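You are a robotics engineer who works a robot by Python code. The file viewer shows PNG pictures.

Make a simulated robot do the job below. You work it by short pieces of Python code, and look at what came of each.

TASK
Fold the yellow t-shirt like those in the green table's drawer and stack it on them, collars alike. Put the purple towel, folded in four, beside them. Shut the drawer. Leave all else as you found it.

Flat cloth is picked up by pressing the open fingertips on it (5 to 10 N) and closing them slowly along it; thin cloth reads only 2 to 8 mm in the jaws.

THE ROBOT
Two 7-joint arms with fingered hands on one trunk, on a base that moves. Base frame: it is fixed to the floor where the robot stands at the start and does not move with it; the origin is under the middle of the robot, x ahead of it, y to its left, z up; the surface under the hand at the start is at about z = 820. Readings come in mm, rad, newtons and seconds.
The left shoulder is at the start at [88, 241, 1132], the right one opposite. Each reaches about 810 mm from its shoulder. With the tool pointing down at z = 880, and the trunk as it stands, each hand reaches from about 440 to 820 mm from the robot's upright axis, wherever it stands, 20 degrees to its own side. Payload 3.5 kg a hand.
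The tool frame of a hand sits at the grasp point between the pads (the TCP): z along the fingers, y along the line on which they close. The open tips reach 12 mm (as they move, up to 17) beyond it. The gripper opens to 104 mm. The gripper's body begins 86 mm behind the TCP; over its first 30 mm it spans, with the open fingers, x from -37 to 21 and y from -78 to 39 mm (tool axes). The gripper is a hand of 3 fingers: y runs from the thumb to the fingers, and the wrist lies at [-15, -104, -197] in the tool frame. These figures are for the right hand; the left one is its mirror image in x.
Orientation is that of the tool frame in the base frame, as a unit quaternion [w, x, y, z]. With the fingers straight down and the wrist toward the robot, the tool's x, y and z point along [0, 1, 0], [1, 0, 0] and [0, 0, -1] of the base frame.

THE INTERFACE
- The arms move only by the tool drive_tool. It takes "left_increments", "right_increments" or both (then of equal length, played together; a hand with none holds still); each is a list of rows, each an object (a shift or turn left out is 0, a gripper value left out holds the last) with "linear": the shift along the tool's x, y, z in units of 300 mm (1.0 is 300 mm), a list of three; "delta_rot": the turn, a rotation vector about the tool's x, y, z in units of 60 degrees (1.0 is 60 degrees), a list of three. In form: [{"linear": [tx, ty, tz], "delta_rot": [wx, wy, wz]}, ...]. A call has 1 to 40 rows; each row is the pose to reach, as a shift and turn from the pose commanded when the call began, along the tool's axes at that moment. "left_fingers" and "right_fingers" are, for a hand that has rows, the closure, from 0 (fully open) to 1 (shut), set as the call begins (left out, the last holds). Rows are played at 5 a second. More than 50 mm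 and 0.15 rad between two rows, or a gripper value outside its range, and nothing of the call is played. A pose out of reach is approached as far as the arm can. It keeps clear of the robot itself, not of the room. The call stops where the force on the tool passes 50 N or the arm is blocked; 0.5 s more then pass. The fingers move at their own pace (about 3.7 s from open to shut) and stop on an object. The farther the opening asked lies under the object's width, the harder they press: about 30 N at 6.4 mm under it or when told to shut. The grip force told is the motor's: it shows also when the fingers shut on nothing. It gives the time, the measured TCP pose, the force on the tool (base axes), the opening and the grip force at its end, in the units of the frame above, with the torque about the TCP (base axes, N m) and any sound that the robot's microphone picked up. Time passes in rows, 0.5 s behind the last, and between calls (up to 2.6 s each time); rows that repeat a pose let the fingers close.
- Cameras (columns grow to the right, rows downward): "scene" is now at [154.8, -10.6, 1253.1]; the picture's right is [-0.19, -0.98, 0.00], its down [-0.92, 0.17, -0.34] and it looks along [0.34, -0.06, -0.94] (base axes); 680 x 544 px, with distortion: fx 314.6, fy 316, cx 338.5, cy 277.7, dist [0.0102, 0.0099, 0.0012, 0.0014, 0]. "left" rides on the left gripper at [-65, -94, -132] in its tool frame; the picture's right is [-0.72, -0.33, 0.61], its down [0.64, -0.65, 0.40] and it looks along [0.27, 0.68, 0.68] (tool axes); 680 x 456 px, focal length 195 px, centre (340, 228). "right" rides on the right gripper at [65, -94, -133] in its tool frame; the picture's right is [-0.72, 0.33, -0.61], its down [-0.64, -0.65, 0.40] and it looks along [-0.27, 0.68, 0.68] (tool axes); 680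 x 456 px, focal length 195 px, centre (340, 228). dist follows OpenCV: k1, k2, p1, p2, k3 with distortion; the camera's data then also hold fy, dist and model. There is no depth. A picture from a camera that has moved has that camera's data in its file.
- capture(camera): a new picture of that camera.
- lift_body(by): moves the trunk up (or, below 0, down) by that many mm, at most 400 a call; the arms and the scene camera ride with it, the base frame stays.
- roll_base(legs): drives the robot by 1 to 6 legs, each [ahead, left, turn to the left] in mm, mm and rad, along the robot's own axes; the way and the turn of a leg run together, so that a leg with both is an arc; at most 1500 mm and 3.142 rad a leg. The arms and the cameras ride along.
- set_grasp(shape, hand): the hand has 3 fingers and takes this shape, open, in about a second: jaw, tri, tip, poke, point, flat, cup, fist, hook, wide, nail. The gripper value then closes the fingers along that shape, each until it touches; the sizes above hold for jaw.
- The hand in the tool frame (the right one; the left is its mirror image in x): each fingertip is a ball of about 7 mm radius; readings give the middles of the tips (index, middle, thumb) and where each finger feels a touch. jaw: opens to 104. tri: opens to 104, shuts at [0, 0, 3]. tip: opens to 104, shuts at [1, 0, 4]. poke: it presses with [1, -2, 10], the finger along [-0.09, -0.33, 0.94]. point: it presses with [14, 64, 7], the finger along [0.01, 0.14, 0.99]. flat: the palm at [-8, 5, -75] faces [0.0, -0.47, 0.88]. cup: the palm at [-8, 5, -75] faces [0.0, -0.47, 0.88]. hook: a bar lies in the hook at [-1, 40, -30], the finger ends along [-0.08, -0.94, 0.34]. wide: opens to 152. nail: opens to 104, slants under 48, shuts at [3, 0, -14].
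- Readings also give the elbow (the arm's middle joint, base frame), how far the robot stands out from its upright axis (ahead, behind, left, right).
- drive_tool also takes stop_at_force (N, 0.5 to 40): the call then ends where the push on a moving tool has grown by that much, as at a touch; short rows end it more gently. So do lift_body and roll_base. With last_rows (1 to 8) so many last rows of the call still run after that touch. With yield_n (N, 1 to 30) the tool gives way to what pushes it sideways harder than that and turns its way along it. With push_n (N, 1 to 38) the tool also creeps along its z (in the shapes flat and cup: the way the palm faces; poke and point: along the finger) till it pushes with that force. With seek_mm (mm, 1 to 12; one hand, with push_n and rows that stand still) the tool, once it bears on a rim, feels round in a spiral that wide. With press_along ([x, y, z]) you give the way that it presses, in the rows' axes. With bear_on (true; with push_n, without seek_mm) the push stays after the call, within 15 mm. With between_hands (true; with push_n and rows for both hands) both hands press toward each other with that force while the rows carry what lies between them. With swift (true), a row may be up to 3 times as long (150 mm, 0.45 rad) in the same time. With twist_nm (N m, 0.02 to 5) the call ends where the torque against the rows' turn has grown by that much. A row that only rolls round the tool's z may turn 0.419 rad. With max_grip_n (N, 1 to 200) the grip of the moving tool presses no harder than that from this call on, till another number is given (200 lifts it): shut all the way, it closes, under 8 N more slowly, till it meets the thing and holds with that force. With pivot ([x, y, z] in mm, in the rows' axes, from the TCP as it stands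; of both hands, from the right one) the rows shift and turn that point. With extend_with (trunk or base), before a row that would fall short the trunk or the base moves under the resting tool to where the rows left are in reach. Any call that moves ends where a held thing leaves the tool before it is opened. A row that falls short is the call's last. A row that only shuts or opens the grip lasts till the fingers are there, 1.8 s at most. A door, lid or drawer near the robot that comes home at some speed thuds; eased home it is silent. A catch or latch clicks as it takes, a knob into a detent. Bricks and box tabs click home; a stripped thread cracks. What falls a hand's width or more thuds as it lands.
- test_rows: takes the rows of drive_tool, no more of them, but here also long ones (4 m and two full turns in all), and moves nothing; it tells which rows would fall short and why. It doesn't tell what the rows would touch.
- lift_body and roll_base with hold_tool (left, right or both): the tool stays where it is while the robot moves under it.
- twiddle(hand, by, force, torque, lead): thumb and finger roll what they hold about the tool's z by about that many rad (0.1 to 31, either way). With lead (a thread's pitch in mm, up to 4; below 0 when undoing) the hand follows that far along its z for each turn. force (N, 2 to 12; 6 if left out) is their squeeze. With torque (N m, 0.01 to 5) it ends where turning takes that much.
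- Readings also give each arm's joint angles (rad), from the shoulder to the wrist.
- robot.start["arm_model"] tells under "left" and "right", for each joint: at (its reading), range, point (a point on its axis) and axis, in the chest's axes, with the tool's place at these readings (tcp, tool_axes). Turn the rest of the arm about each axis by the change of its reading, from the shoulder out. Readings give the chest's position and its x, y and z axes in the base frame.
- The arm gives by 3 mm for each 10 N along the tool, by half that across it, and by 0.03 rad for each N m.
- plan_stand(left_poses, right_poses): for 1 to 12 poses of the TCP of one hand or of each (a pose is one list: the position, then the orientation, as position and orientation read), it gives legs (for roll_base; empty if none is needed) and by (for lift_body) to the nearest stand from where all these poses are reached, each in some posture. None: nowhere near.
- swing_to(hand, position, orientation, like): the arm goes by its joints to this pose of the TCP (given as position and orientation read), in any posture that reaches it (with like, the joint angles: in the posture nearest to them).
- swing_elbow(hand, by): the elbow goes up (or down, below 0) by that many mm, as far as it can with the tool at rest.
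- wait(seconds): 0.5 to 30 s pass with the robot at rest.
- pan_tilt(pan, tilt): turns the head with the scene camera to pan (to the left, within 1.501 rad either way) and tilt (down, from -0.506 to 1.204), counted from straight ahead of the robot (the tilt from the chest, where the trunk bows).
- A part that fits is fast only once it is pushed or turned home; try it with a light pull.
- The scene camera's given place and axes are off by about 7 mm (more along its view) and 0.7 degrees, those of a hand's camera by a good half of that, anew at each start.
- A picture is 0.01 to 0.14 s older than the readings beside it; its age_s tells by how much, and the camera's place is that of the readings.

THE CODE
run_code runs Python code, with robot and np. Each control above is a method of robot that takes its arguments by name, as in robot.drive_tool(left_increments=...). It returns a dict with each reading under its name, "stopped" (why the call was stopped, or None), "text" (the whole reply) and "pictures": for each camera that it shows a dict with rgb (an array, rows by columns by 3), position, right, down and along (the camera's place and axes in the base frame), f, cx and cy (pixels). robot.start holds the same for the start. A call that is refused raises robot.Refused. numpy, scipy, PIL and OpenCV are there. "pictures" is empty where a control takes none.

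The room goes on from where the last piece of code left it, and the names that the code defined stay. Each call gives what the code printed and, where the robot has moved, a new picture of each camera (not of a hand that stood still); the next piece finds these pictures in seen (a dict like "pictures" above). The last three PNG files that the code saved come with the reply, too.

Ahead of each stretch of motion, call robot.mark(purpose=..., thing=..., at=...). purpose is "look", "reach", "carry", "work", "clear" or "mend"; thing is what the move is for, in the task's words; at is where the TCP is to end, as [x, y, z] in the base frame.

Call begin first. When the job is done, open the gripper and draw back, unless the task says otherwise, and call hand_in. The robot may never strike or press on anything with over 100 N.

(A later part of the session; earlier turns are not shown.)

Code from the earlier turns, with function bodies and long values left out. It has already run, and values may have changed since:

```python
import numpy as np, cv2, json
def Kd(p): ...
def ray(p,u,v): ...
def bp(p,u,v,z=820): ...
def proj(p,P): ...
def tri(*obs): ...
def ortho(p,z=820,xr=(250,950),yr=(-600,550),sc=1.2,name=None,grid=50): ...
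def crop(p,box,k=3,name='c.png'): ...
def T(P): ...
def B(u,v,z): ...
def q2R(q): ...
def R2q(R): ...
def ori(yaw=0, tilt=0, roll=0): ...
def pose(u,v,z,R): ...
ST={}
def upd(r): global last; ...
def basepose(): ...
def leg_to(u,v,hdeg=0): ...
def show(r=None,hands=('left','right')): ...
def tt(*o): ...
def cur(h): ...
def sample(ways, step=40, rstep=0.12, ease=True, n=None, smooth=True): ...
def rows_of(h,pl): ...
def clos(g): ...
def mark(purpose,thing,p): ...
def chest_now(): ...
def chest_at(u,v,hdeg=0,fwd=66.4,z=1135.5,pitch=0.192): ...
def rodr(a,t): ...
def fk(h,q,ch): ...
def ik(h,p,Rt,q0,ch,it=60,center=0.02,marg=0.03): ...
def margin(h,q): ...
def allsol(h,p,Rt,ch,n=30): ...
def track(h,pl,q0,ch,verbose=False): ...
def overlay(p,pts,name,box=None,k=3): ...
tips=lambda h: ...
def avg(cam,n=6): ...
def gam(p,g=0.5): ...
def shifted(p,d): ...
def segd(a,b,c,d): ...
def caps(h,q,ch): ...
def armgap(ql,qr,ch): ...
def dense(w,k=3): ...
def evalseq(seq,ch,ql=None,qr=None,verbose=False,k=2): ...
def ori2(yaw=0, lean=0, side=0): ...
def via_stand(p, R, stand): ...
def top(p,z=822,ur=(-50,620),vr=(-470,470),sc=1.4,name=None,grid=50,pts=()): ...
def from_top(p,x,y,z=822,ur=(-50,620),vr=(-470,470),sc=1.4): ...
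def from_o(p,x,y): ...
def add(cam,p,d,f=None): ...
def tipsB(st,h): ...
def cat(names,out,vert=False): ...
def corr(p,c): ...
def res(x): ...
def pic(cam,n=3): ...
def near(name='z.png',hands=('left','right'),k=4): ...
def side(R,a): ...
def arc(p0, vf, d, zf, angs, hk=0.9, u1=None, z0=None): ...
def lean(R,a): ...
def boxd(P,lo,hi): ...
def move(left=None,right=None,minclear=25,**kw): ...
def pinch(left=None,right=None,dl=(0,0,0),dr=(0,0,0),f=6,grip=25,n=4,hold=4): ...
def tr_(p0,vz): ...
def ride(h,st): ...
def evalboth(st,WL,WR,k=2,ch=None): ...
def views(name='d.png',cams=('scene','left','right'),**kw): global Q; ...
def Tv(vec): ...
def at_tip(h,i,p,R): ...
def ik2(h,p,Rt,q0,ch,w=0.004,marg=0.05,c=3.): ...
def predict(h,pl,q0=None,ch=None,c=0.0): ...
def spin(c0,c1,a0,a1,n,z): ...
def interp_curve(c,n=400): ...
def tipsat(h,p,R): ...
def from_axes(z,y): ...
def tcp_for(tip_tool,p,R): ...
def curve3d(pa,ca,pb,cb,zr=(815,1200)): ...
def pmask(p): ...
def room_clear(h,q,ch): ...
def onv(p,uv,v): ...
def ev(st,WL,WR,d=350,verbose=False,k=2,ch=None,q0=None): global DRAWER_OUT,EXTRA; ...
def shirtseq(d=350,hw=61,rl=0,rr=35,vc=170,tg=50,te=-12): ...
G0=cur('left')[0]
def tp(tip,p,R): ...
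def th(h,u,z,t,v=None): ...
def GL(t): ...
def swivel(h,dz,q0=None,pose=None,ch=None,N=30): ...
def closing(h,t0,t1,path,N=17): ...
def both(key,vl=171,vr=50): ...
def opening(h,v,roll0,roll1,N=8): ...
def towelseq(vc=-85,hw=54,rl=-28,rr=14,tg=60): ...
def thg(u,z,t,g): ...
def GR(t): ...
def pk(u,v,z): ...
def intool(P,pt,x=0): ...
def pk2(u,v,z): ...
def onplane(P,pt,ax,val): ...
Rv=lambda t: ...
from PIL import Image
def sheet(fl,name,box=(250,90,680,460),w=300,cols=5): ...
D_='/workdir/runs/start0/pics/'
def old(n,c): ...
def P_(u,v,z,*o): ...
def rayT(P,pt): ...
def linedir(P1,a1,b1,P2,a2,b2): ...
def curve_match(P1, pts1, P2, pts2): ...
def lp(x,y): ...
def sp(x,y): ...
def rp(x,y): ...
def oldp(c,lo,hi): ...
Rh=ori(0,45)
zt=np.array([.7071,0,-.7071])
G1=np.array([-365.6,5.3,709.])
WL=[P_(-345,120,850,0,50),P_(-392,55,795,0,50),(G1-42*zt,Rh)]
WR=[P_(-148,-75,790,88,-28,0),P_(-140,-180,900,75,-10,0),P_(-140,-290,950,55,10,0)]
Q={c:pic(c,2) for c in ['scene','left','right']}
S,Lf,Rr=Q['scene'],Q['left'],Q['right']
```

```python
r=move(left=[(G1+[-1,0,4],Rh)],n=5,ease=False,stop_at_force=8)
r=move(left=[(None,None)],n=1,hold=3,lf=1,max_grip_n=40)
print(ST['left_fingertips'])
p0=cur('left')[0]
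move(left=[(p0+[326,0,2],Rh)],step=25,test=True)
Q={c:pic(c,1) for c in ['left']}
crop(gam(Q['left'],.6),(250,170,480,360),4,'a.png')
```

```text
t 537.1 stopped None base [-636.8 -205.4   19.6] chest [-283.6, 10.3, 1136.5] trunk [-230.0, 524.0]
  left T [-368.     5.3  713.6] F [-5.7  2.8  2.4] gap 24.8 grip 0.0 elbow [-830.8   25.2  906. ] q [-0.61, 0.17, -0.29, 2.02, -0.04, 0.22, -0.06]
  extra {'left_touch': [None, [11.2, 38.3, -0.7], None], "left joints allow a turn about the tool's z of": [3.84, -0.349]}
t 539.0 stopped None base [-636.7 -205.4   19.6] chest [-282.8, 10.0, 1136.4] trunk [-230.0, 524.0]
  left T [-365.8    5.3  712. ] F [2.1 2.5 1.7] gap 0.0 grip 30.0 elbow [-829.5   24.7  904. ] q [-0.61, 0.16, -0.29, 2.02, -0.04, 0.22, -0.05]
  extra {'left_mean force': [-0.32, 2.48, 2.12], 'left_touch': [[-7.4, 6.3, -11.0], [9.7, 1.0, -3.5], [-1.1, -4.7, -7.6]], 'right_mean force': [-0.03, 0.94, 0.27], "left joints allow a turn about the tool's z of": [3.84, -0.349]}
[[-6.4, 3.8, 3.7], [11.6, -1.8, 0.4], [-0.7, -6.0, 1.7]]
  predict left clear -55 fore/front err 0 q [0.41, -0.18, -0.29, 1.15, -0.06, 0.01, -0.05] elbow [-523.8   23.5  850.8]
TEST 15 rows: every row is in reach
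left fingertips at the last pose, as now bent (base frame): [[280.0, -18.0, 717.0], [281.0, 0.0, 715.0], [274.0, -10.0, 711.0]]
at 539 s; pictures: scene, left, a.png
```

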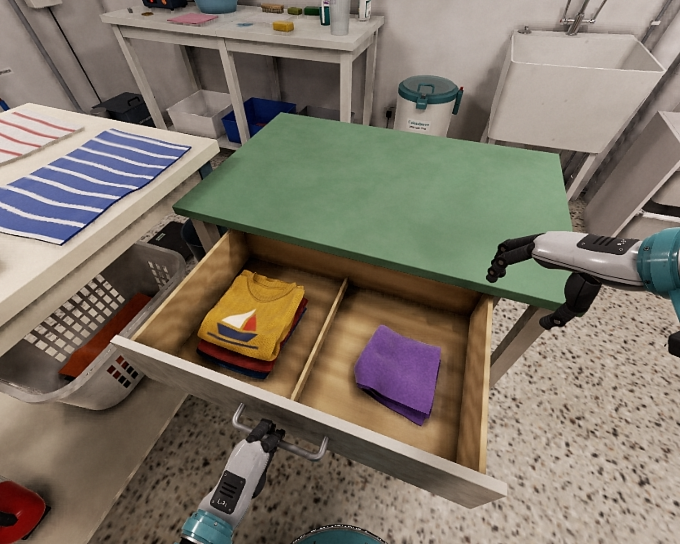

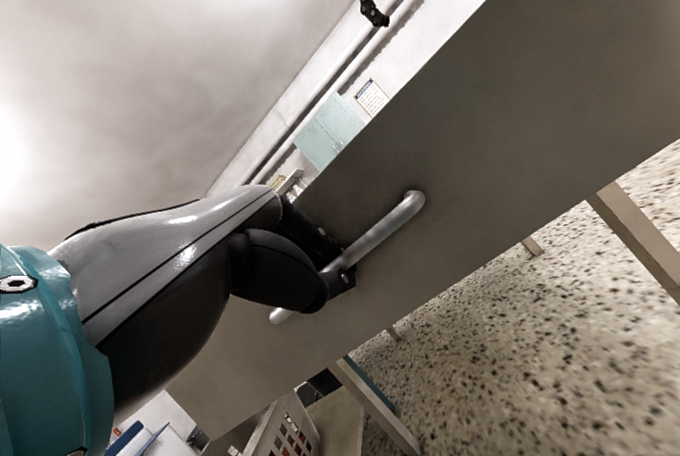

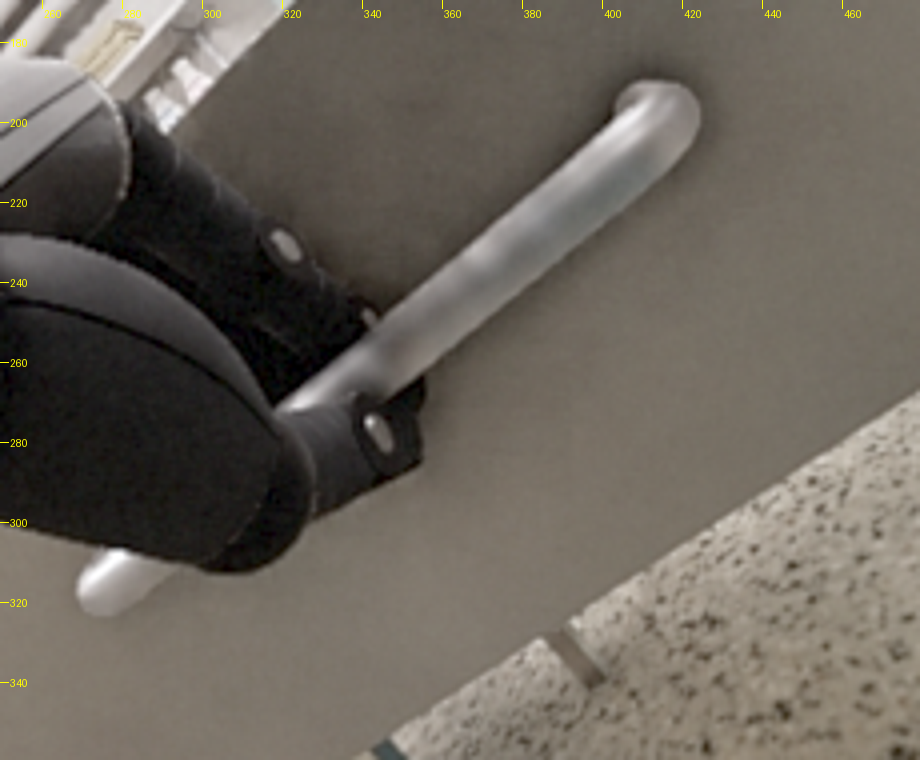

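```python
DRAWER_OUT=0;EXTRA={}
mark('work','drawer',G0)
r=move(left=[(p0+[324,0,1.5],Rh)],step=22,yield_n=8)
p1,R1_=cur('left')
if r['stopped'] is None:
    r=move(left=[(p1+[24,0,0],None)],n=8,ease=False,stop_at_force=12)
    print([l for l in r['text'].split('\n') if 'sound' in l.lower() or 'hear' in l.lower() or 'thud' in l.lower()])
```

```text
t 543.0 stopped None base [-636.7 -205.4   19.6] chest [-282.9, 10.4, 1136.5] trunk [-230.0, 524.0]
  left T [-45.5   5.3 709.9] F [-6.8  4.6 -0.2] gap 0.0 grip 29.9 elbow [-528.6   24.7  849. ] q [0.4, -0.18, -0.3, 1.16, -0.05, 0.01, -0.06]
  extra {'left_touch': [[-6.4, 3.5, -15.0], None, [-0.7, -8.3, -19.0]], "left joints allow a turn about the tool's z of": [5.411, 0.0]}
t 545.0 stopped None base [-636.7 -205.4   19.6] chest [-282.8, 10.4, 1136.5] trunk [-230.0, 524.0]
  left T [-21.6   5.3 709.8] F [-6.4  5.   0.2] gap 0.0 grip 29.9 elbow [-501.7   24.5  860. ] q [0.49, -0.21, -0.28, 1.02, -0.05, 0.06, -0.06]
  extra {'left_touch': [[-6.6, 4.2, -14.9], None, [-0.7, -9.2, -18.0]], "left joints allow a turn about the tool's z of": [2.793, 0.0]}
[]
at 545 s; pictures: scene, left
```

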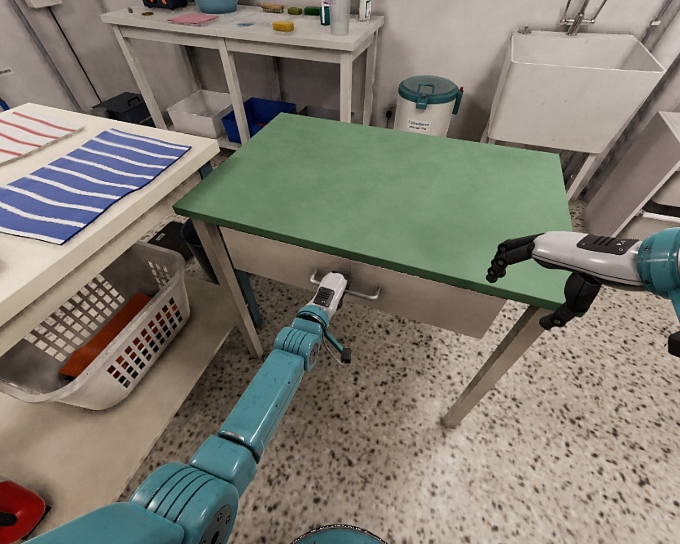

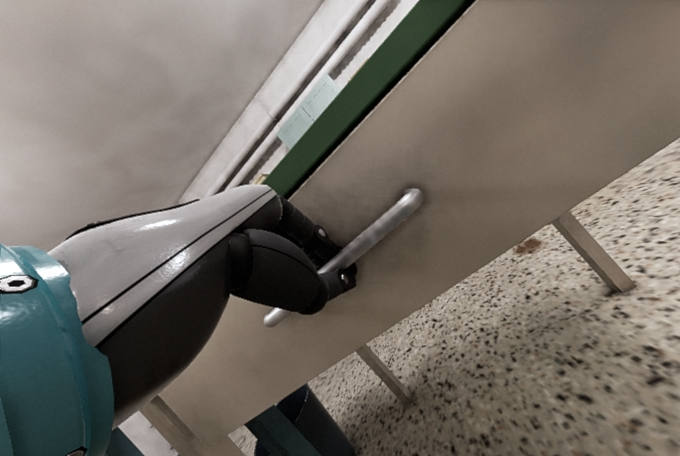

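```python
p1,_=cur('left')
r=move(left=[(p1+[16,0,0],None)],n=8,ease=False,stop_at_force=9)
print(r['text'][:400])
Q={c:pic(c,2) for c in ['scene','left']};S=Q['scene']
# compare with an old picture of the shut drawer from this same stand
for n in ('555','569'):
    j=json.load(open(f'{D_}{n}_scene.json'));print(n,j['position'],j['along'])
print(seen['scene']['position'],seen['scene']['along'])
a=Image.open(D_+'555_scene.png').convert('RGB').crop((200,215,540,360)).resize((1360,580),Image.BICUBIC)
b=Image.fromarray(S['rgb']).crop((200,215,540,360)).resize((1360,580),Image.BICUBIC)
I=Image.new('RGB',(1360,1160));I.paste(a,(0,0));I.paste(b,(0,580));I.save('a.png')
```

```text
t 546.4 stopped stopped in row 5 (left hand): the force on the tool changed by as much as was asked; the commanded pose now lies on the row's line, as far along as the tool got base [-636.6 -205.4   19.6] chest [-283.2, 10.2, 1136.6] trunk [-230.0, 524.0]
  left T [-19.3   5.1 708.8] F [-5.1  3.1  1.4] gap 0.0 grip 30.2 elbow [-498.   26.  862.] q [0.5, -0.21, -0.28, 1.0, -0.05, 0.06, -0.06]
  extra {'left_touch': [[-6.3, 4.2, -15.9], None, [-1.1, -9.0, -18.1]], "left joints allow a turn about the tool's z of": [2.443, 0.0], 'heard': 'thud', 'stopped in row 5 (left hand)': "the force on the tool changed by as much as was asked; the commanded pose now lies on the row's line, as far along as the tool got"}
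t: 546.4
left_position: [296.9, -17.5, 708.8]
left_orientation: [0.314, 0.766, 0.519, 0.213]
left_ft_force: [-3.6, 4.7, 1.4]
left_torque: [0.02, 0.18, -0.23]
left_finger_gap: 0.0
left_gripper_force: 30.2
left_shape: jaw
left_fingertips: [[-5.3, 0.9, 4.9], [7.8, -2.5, -0.8], [-1.7, -5.9, 1.7]]
left_touch: [[-6.3, 4.2, -15.9], -, [-1.1, -9.0, -18.1]]
left_joint angles: [0.504, -0.206, -0.276, 1.002,
555 [-169.8, 6.4, 1280.4] [0.6608, -0.0214, -0.7502]
569 [-168.4, 6.3, 1279.9] [0.66, -0.0214, -0.7509]
[-169.4    6.8 1280.5] [ 0.7 -0.  -0.8]
at 546 s; pictures: scene, a.png
```

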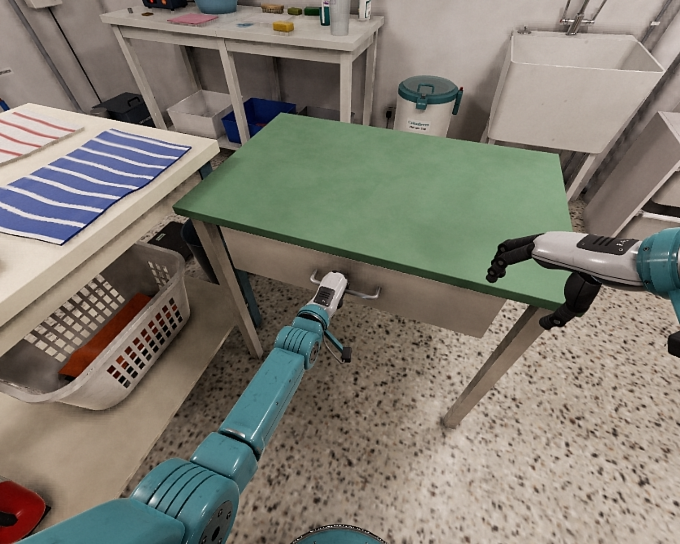

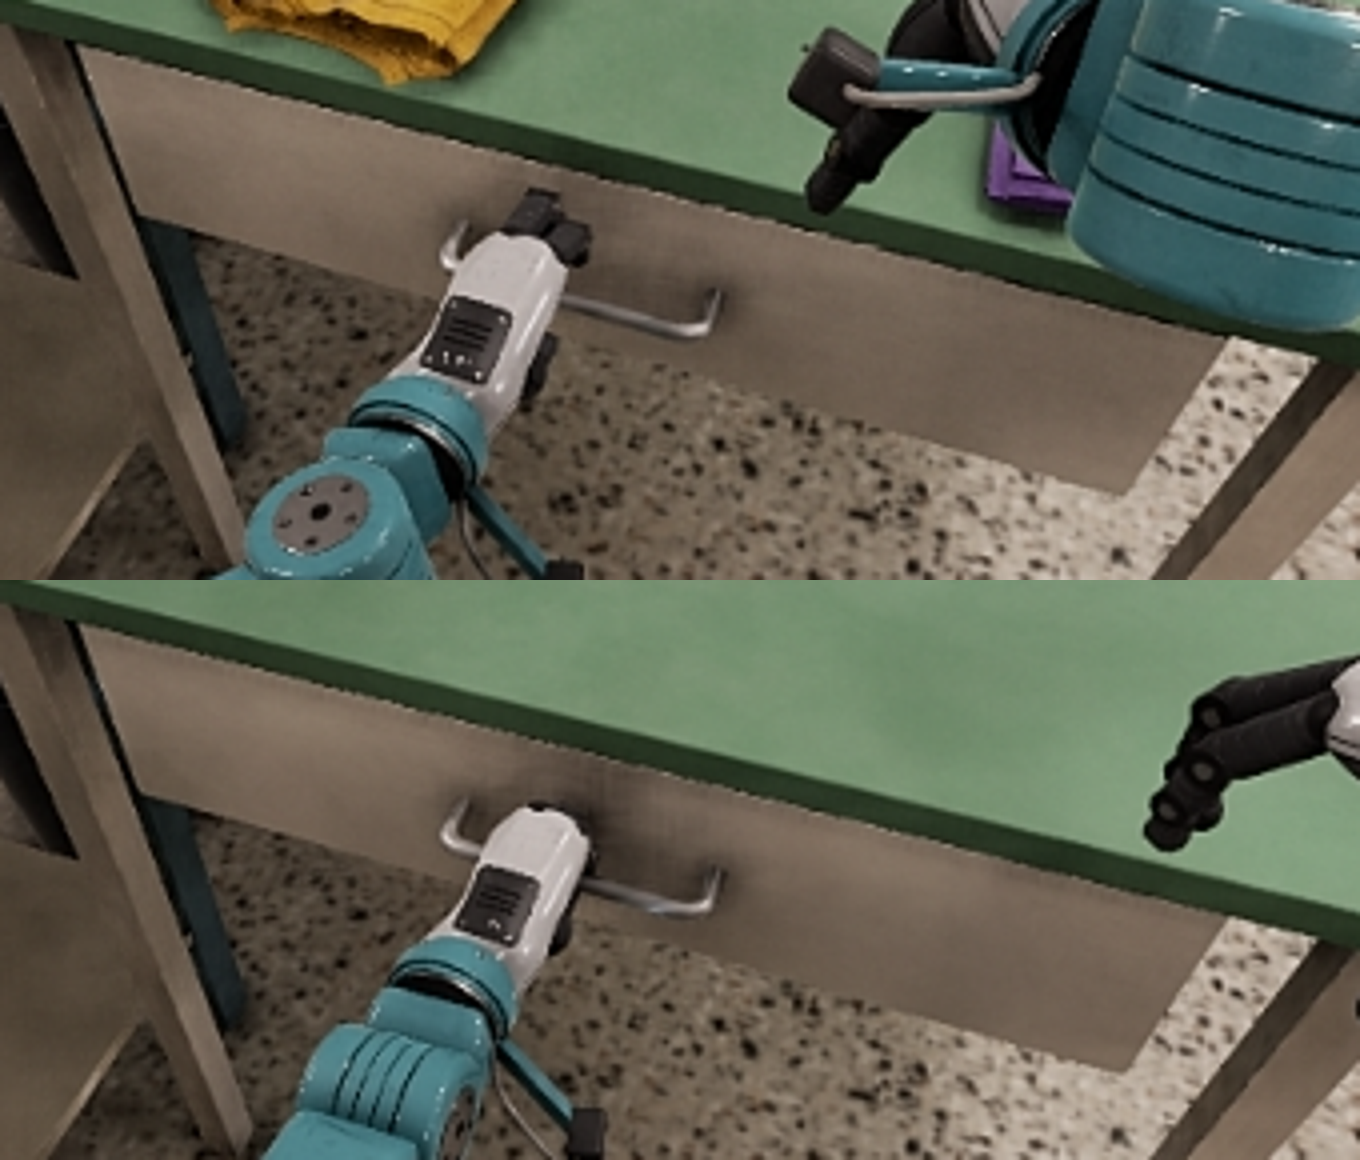

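```python
p1,R1_=cur('left')
mark('clear','drawer',(-220,90,880))
r=move(left=[(p1+[-1,0,0],None),(p1+[-5,0,0],None)],n=4,hold=1,ease=False,lf=clos(23))
p2=cur('left')[0]
r=move(left=[(p2-52*zt,None)],n=5,ease=False)
r=move(left=[((-140,40,810),ori(0,45)),((-230,100,890),ori(0,40))],right=[((-170,-305,955),ori(45,15)),((-210,-330,960),ori(35,25))],lf=0,rf=0,hold=4)
Q={c:pic(c,2) for c in ['scene','left','right']};S=Q['scene']
b=Image.fromarray(S['rgb']).crop((200,215,540,360)).resize((1360,580),Image.BICUBIC)
I=Image.new('RGB',(1360,1160));I.paste(a,(0,0));I.paste(b,(0,580));I.save('a.png')
```

```text
t 547.8 stopped None base [-636.8 -205.4   19.6] chest [-283.6, 10.2, 1136.5] trunk [-230.0, 524.0]
  left T [-25.    3.6 709.1] F [-7.4 -0.1  0.7] gap 22.0 grip 0.1 elbow [-504.9   24.4  859. ] q [0.48, -0.2, -0.28, 1.04, -0.05, 0.05, -0.06]
  extra {'left_touch': [None, [10.3, 34.8, -1.0], None], "left joints allow a turn about the tool's z of": [2.793, 0.0]}
t 551.2 stopped None base [-636.7 -205.4   19.6] chest [-283.3, 10.2, 1136.5] trunk [-230.0, 524.0]
  left T [-60.6   5.2 745.8] F [-2.3  1.6  1.5] gap 23.2 grip 0.1 elbow [-522.  139.  864.] q [0.59, 0.22, -0.94, 1.4, 2.17, 0.49, -1.66]
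  extra {"left joints allow a turn about the tool's z of": [5.061, -0.873]}
Traceback (most recent call last):
  File "code259", line 6, in <module>
    r=move(left=[((-140,40,810),ori(0,45)),((-230,100,890),ori(0,40))],right=[((-170,-305,955),ori(45,15)),((-210,-330,960),ori(35,25))],lf=0,rf=0,hold=4)
  File "code41", line 35, in move
    if 'short' in t['text'] and not kw.pop('force',False): raise RuntimeError(t['text'][:400])
                                                           ^^^^^^^^^^^^^^^^^^^^^^^^^^^^^^^^^^^
RuntimeError: right hand would fall short: row 3, 4, 5, 6, 7, 8 (row 3: joint 4 at its end (1 is at the shoulder); short by 12.0 mm and 0.07 rad; the last pose is in reach with the trunk moved by 150.0 mm; with extend_with the robot looks for a place from which the rows are in reach)
left fingertips at the last pose, as now bent (base frame): [[149.0, 136.0, 900.0], [155.0, 152.0, 900.0], [124.0, 152.0, 876.0]]
at 551 s; pictures: scene, left
```

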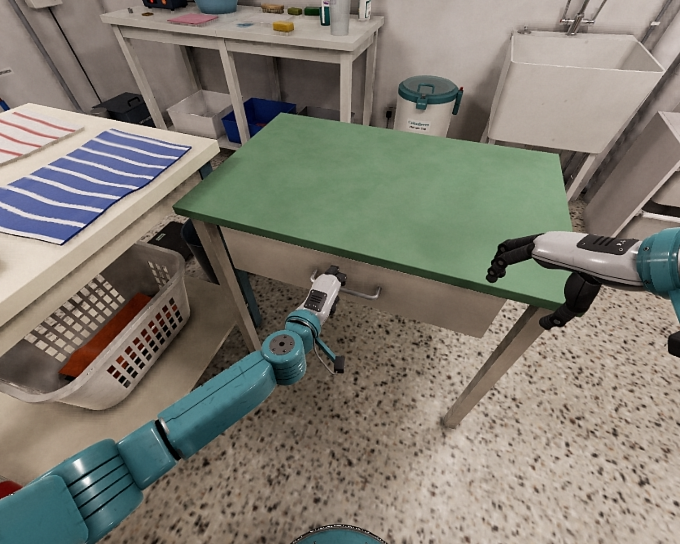

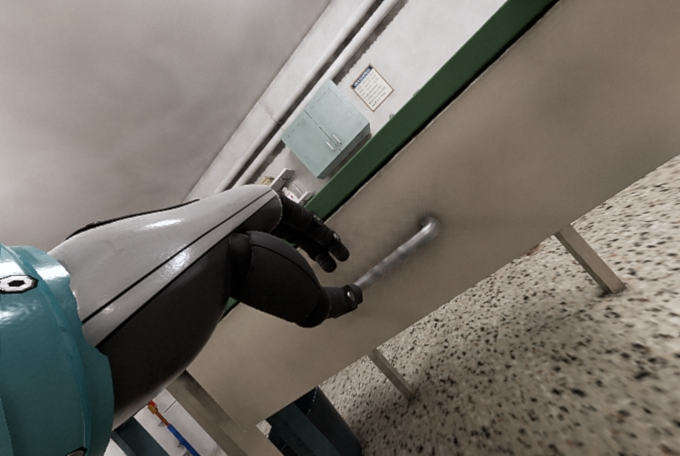

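```python
mark('clear','drawer',(-210,90,880))
r=move(left=[((-135,35,808),ori(0,45)),((-210,90,880),ori(0,40))],right=[(None,None),(None,None)],lf=0,rf=0,step=22,hold=3)
Q={c:pic(c,3) for c in ['scene','left','right']};S=Q['scene']
b=Image.fromarray(S['rgb']).crop((200,215,540,360)).resize((1360,580),Image.BICUBIC)
I=Image.new('RGB',(1360,1160));I.paste(a,(0,0));I.paste(b,(0,580));I.save('a.png')
Image.fromarray(S['rgb']).resize((1360,1088),Image.BICUBIC).save('b.png')
```

```text
t 554.1 stopped None base [-636.7 -205.4   19.6] chest [-283.1, 10.1, 1136.3] trunk [-230.0, 524.0]
  left T [-209.7   89.1  880.4] F [-2.   1.3  1.5] gap 94.9 grip 0.0 elbow [-626.2  289.4  944. ] q [0.53, 0.9, -0.91, 2.35, 2.8, 0.87, -1.96]
  right T [-139.7 -288.9  950.7] F [-0.6  1.   0.3] gap 98.3 grip 0.1 elbow [-320.4 -663.9 1120. ] q [1.27, 1.48, -1.08, 2.4, 1.25, -0.83, 0.4]
  extra {'left_mean force': [-1.0, 2.36, 1.53], 'right_mean force': [-0.35, 0.84, 0.35], "left joints allow a turn about the tool's z of": [5.236, -1.92], "right joints allow a turn about the tool's z of": [0.349, -3.665]}
at 556 s; pictures: scene, right, left, a.png, b.png
```

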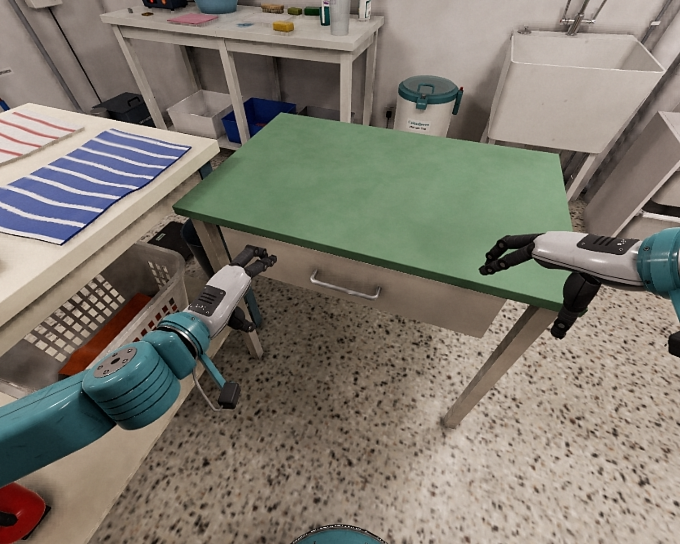

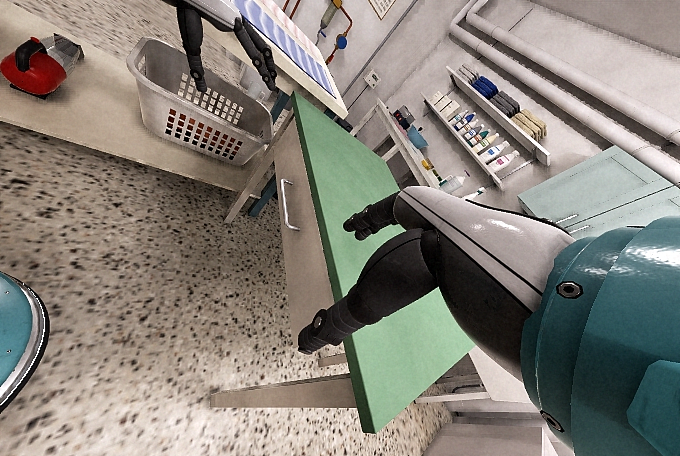

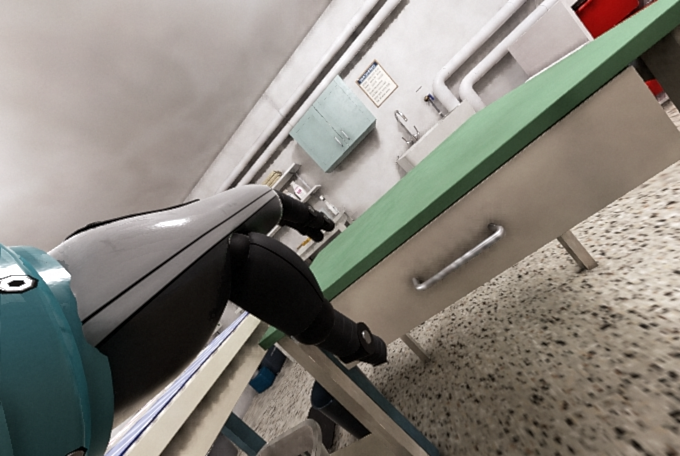

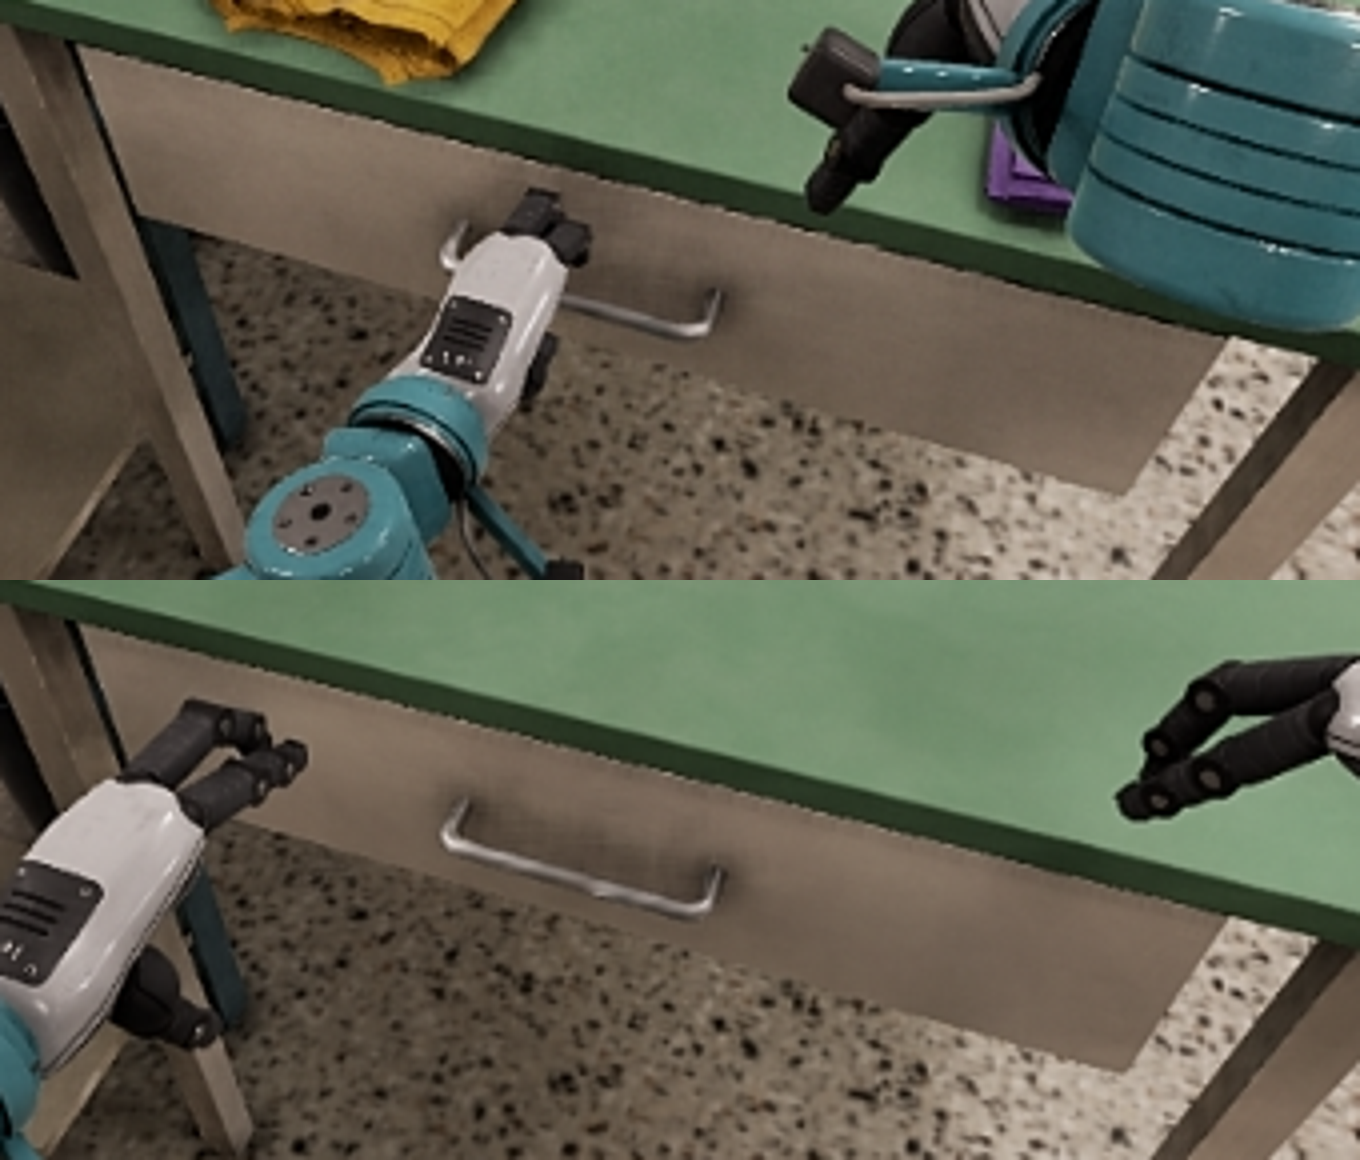

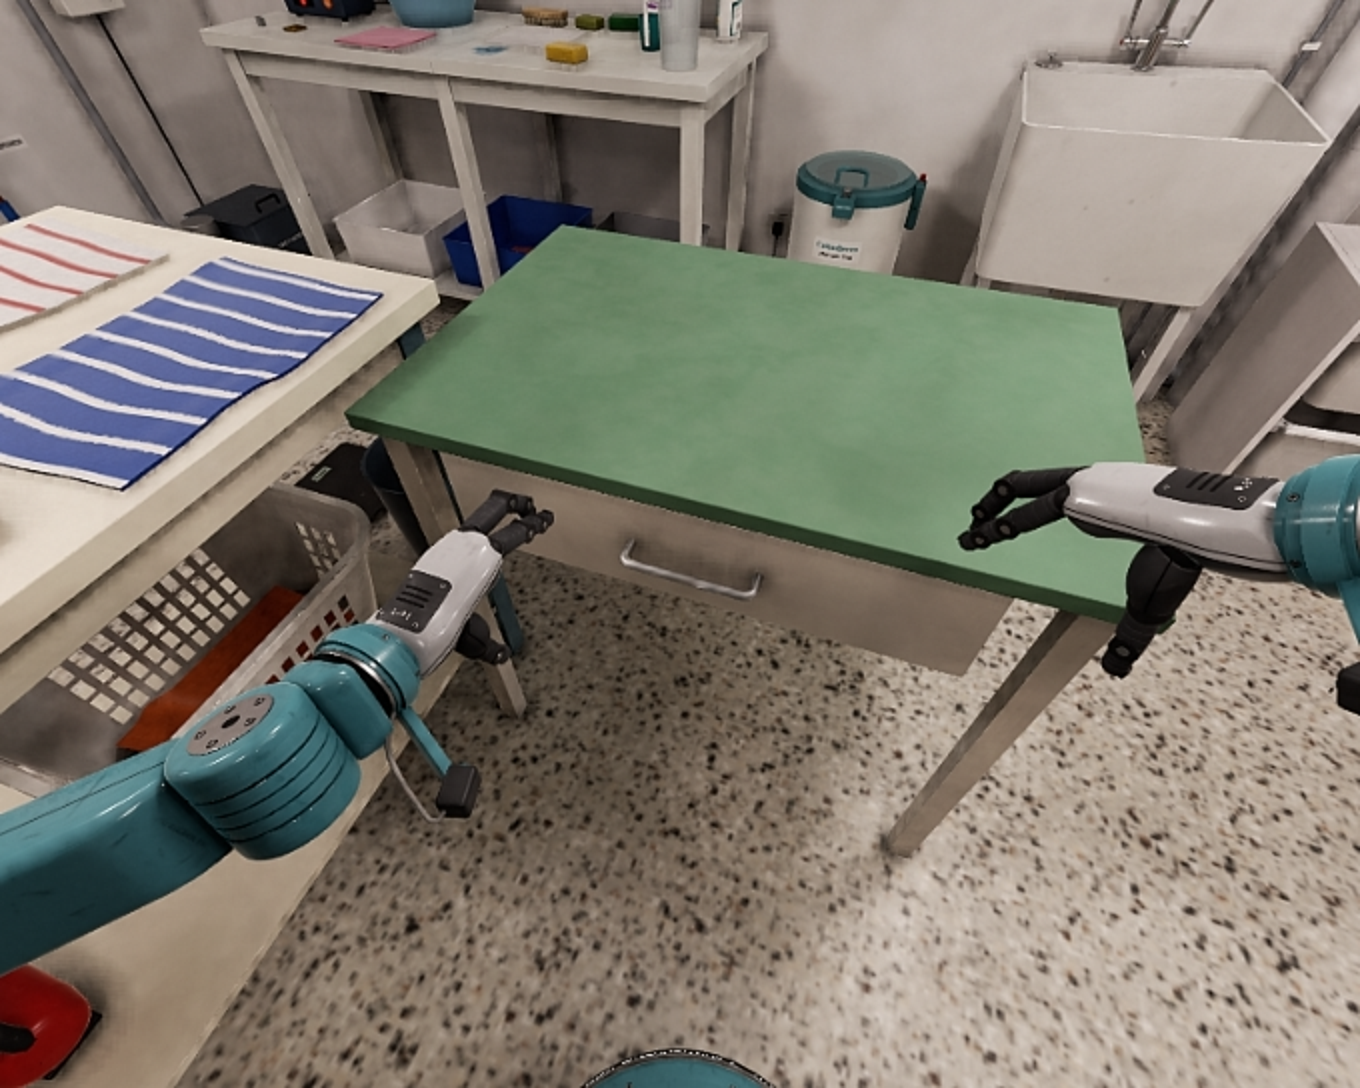

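Request:
hand_in()

```text
Handed in.
```

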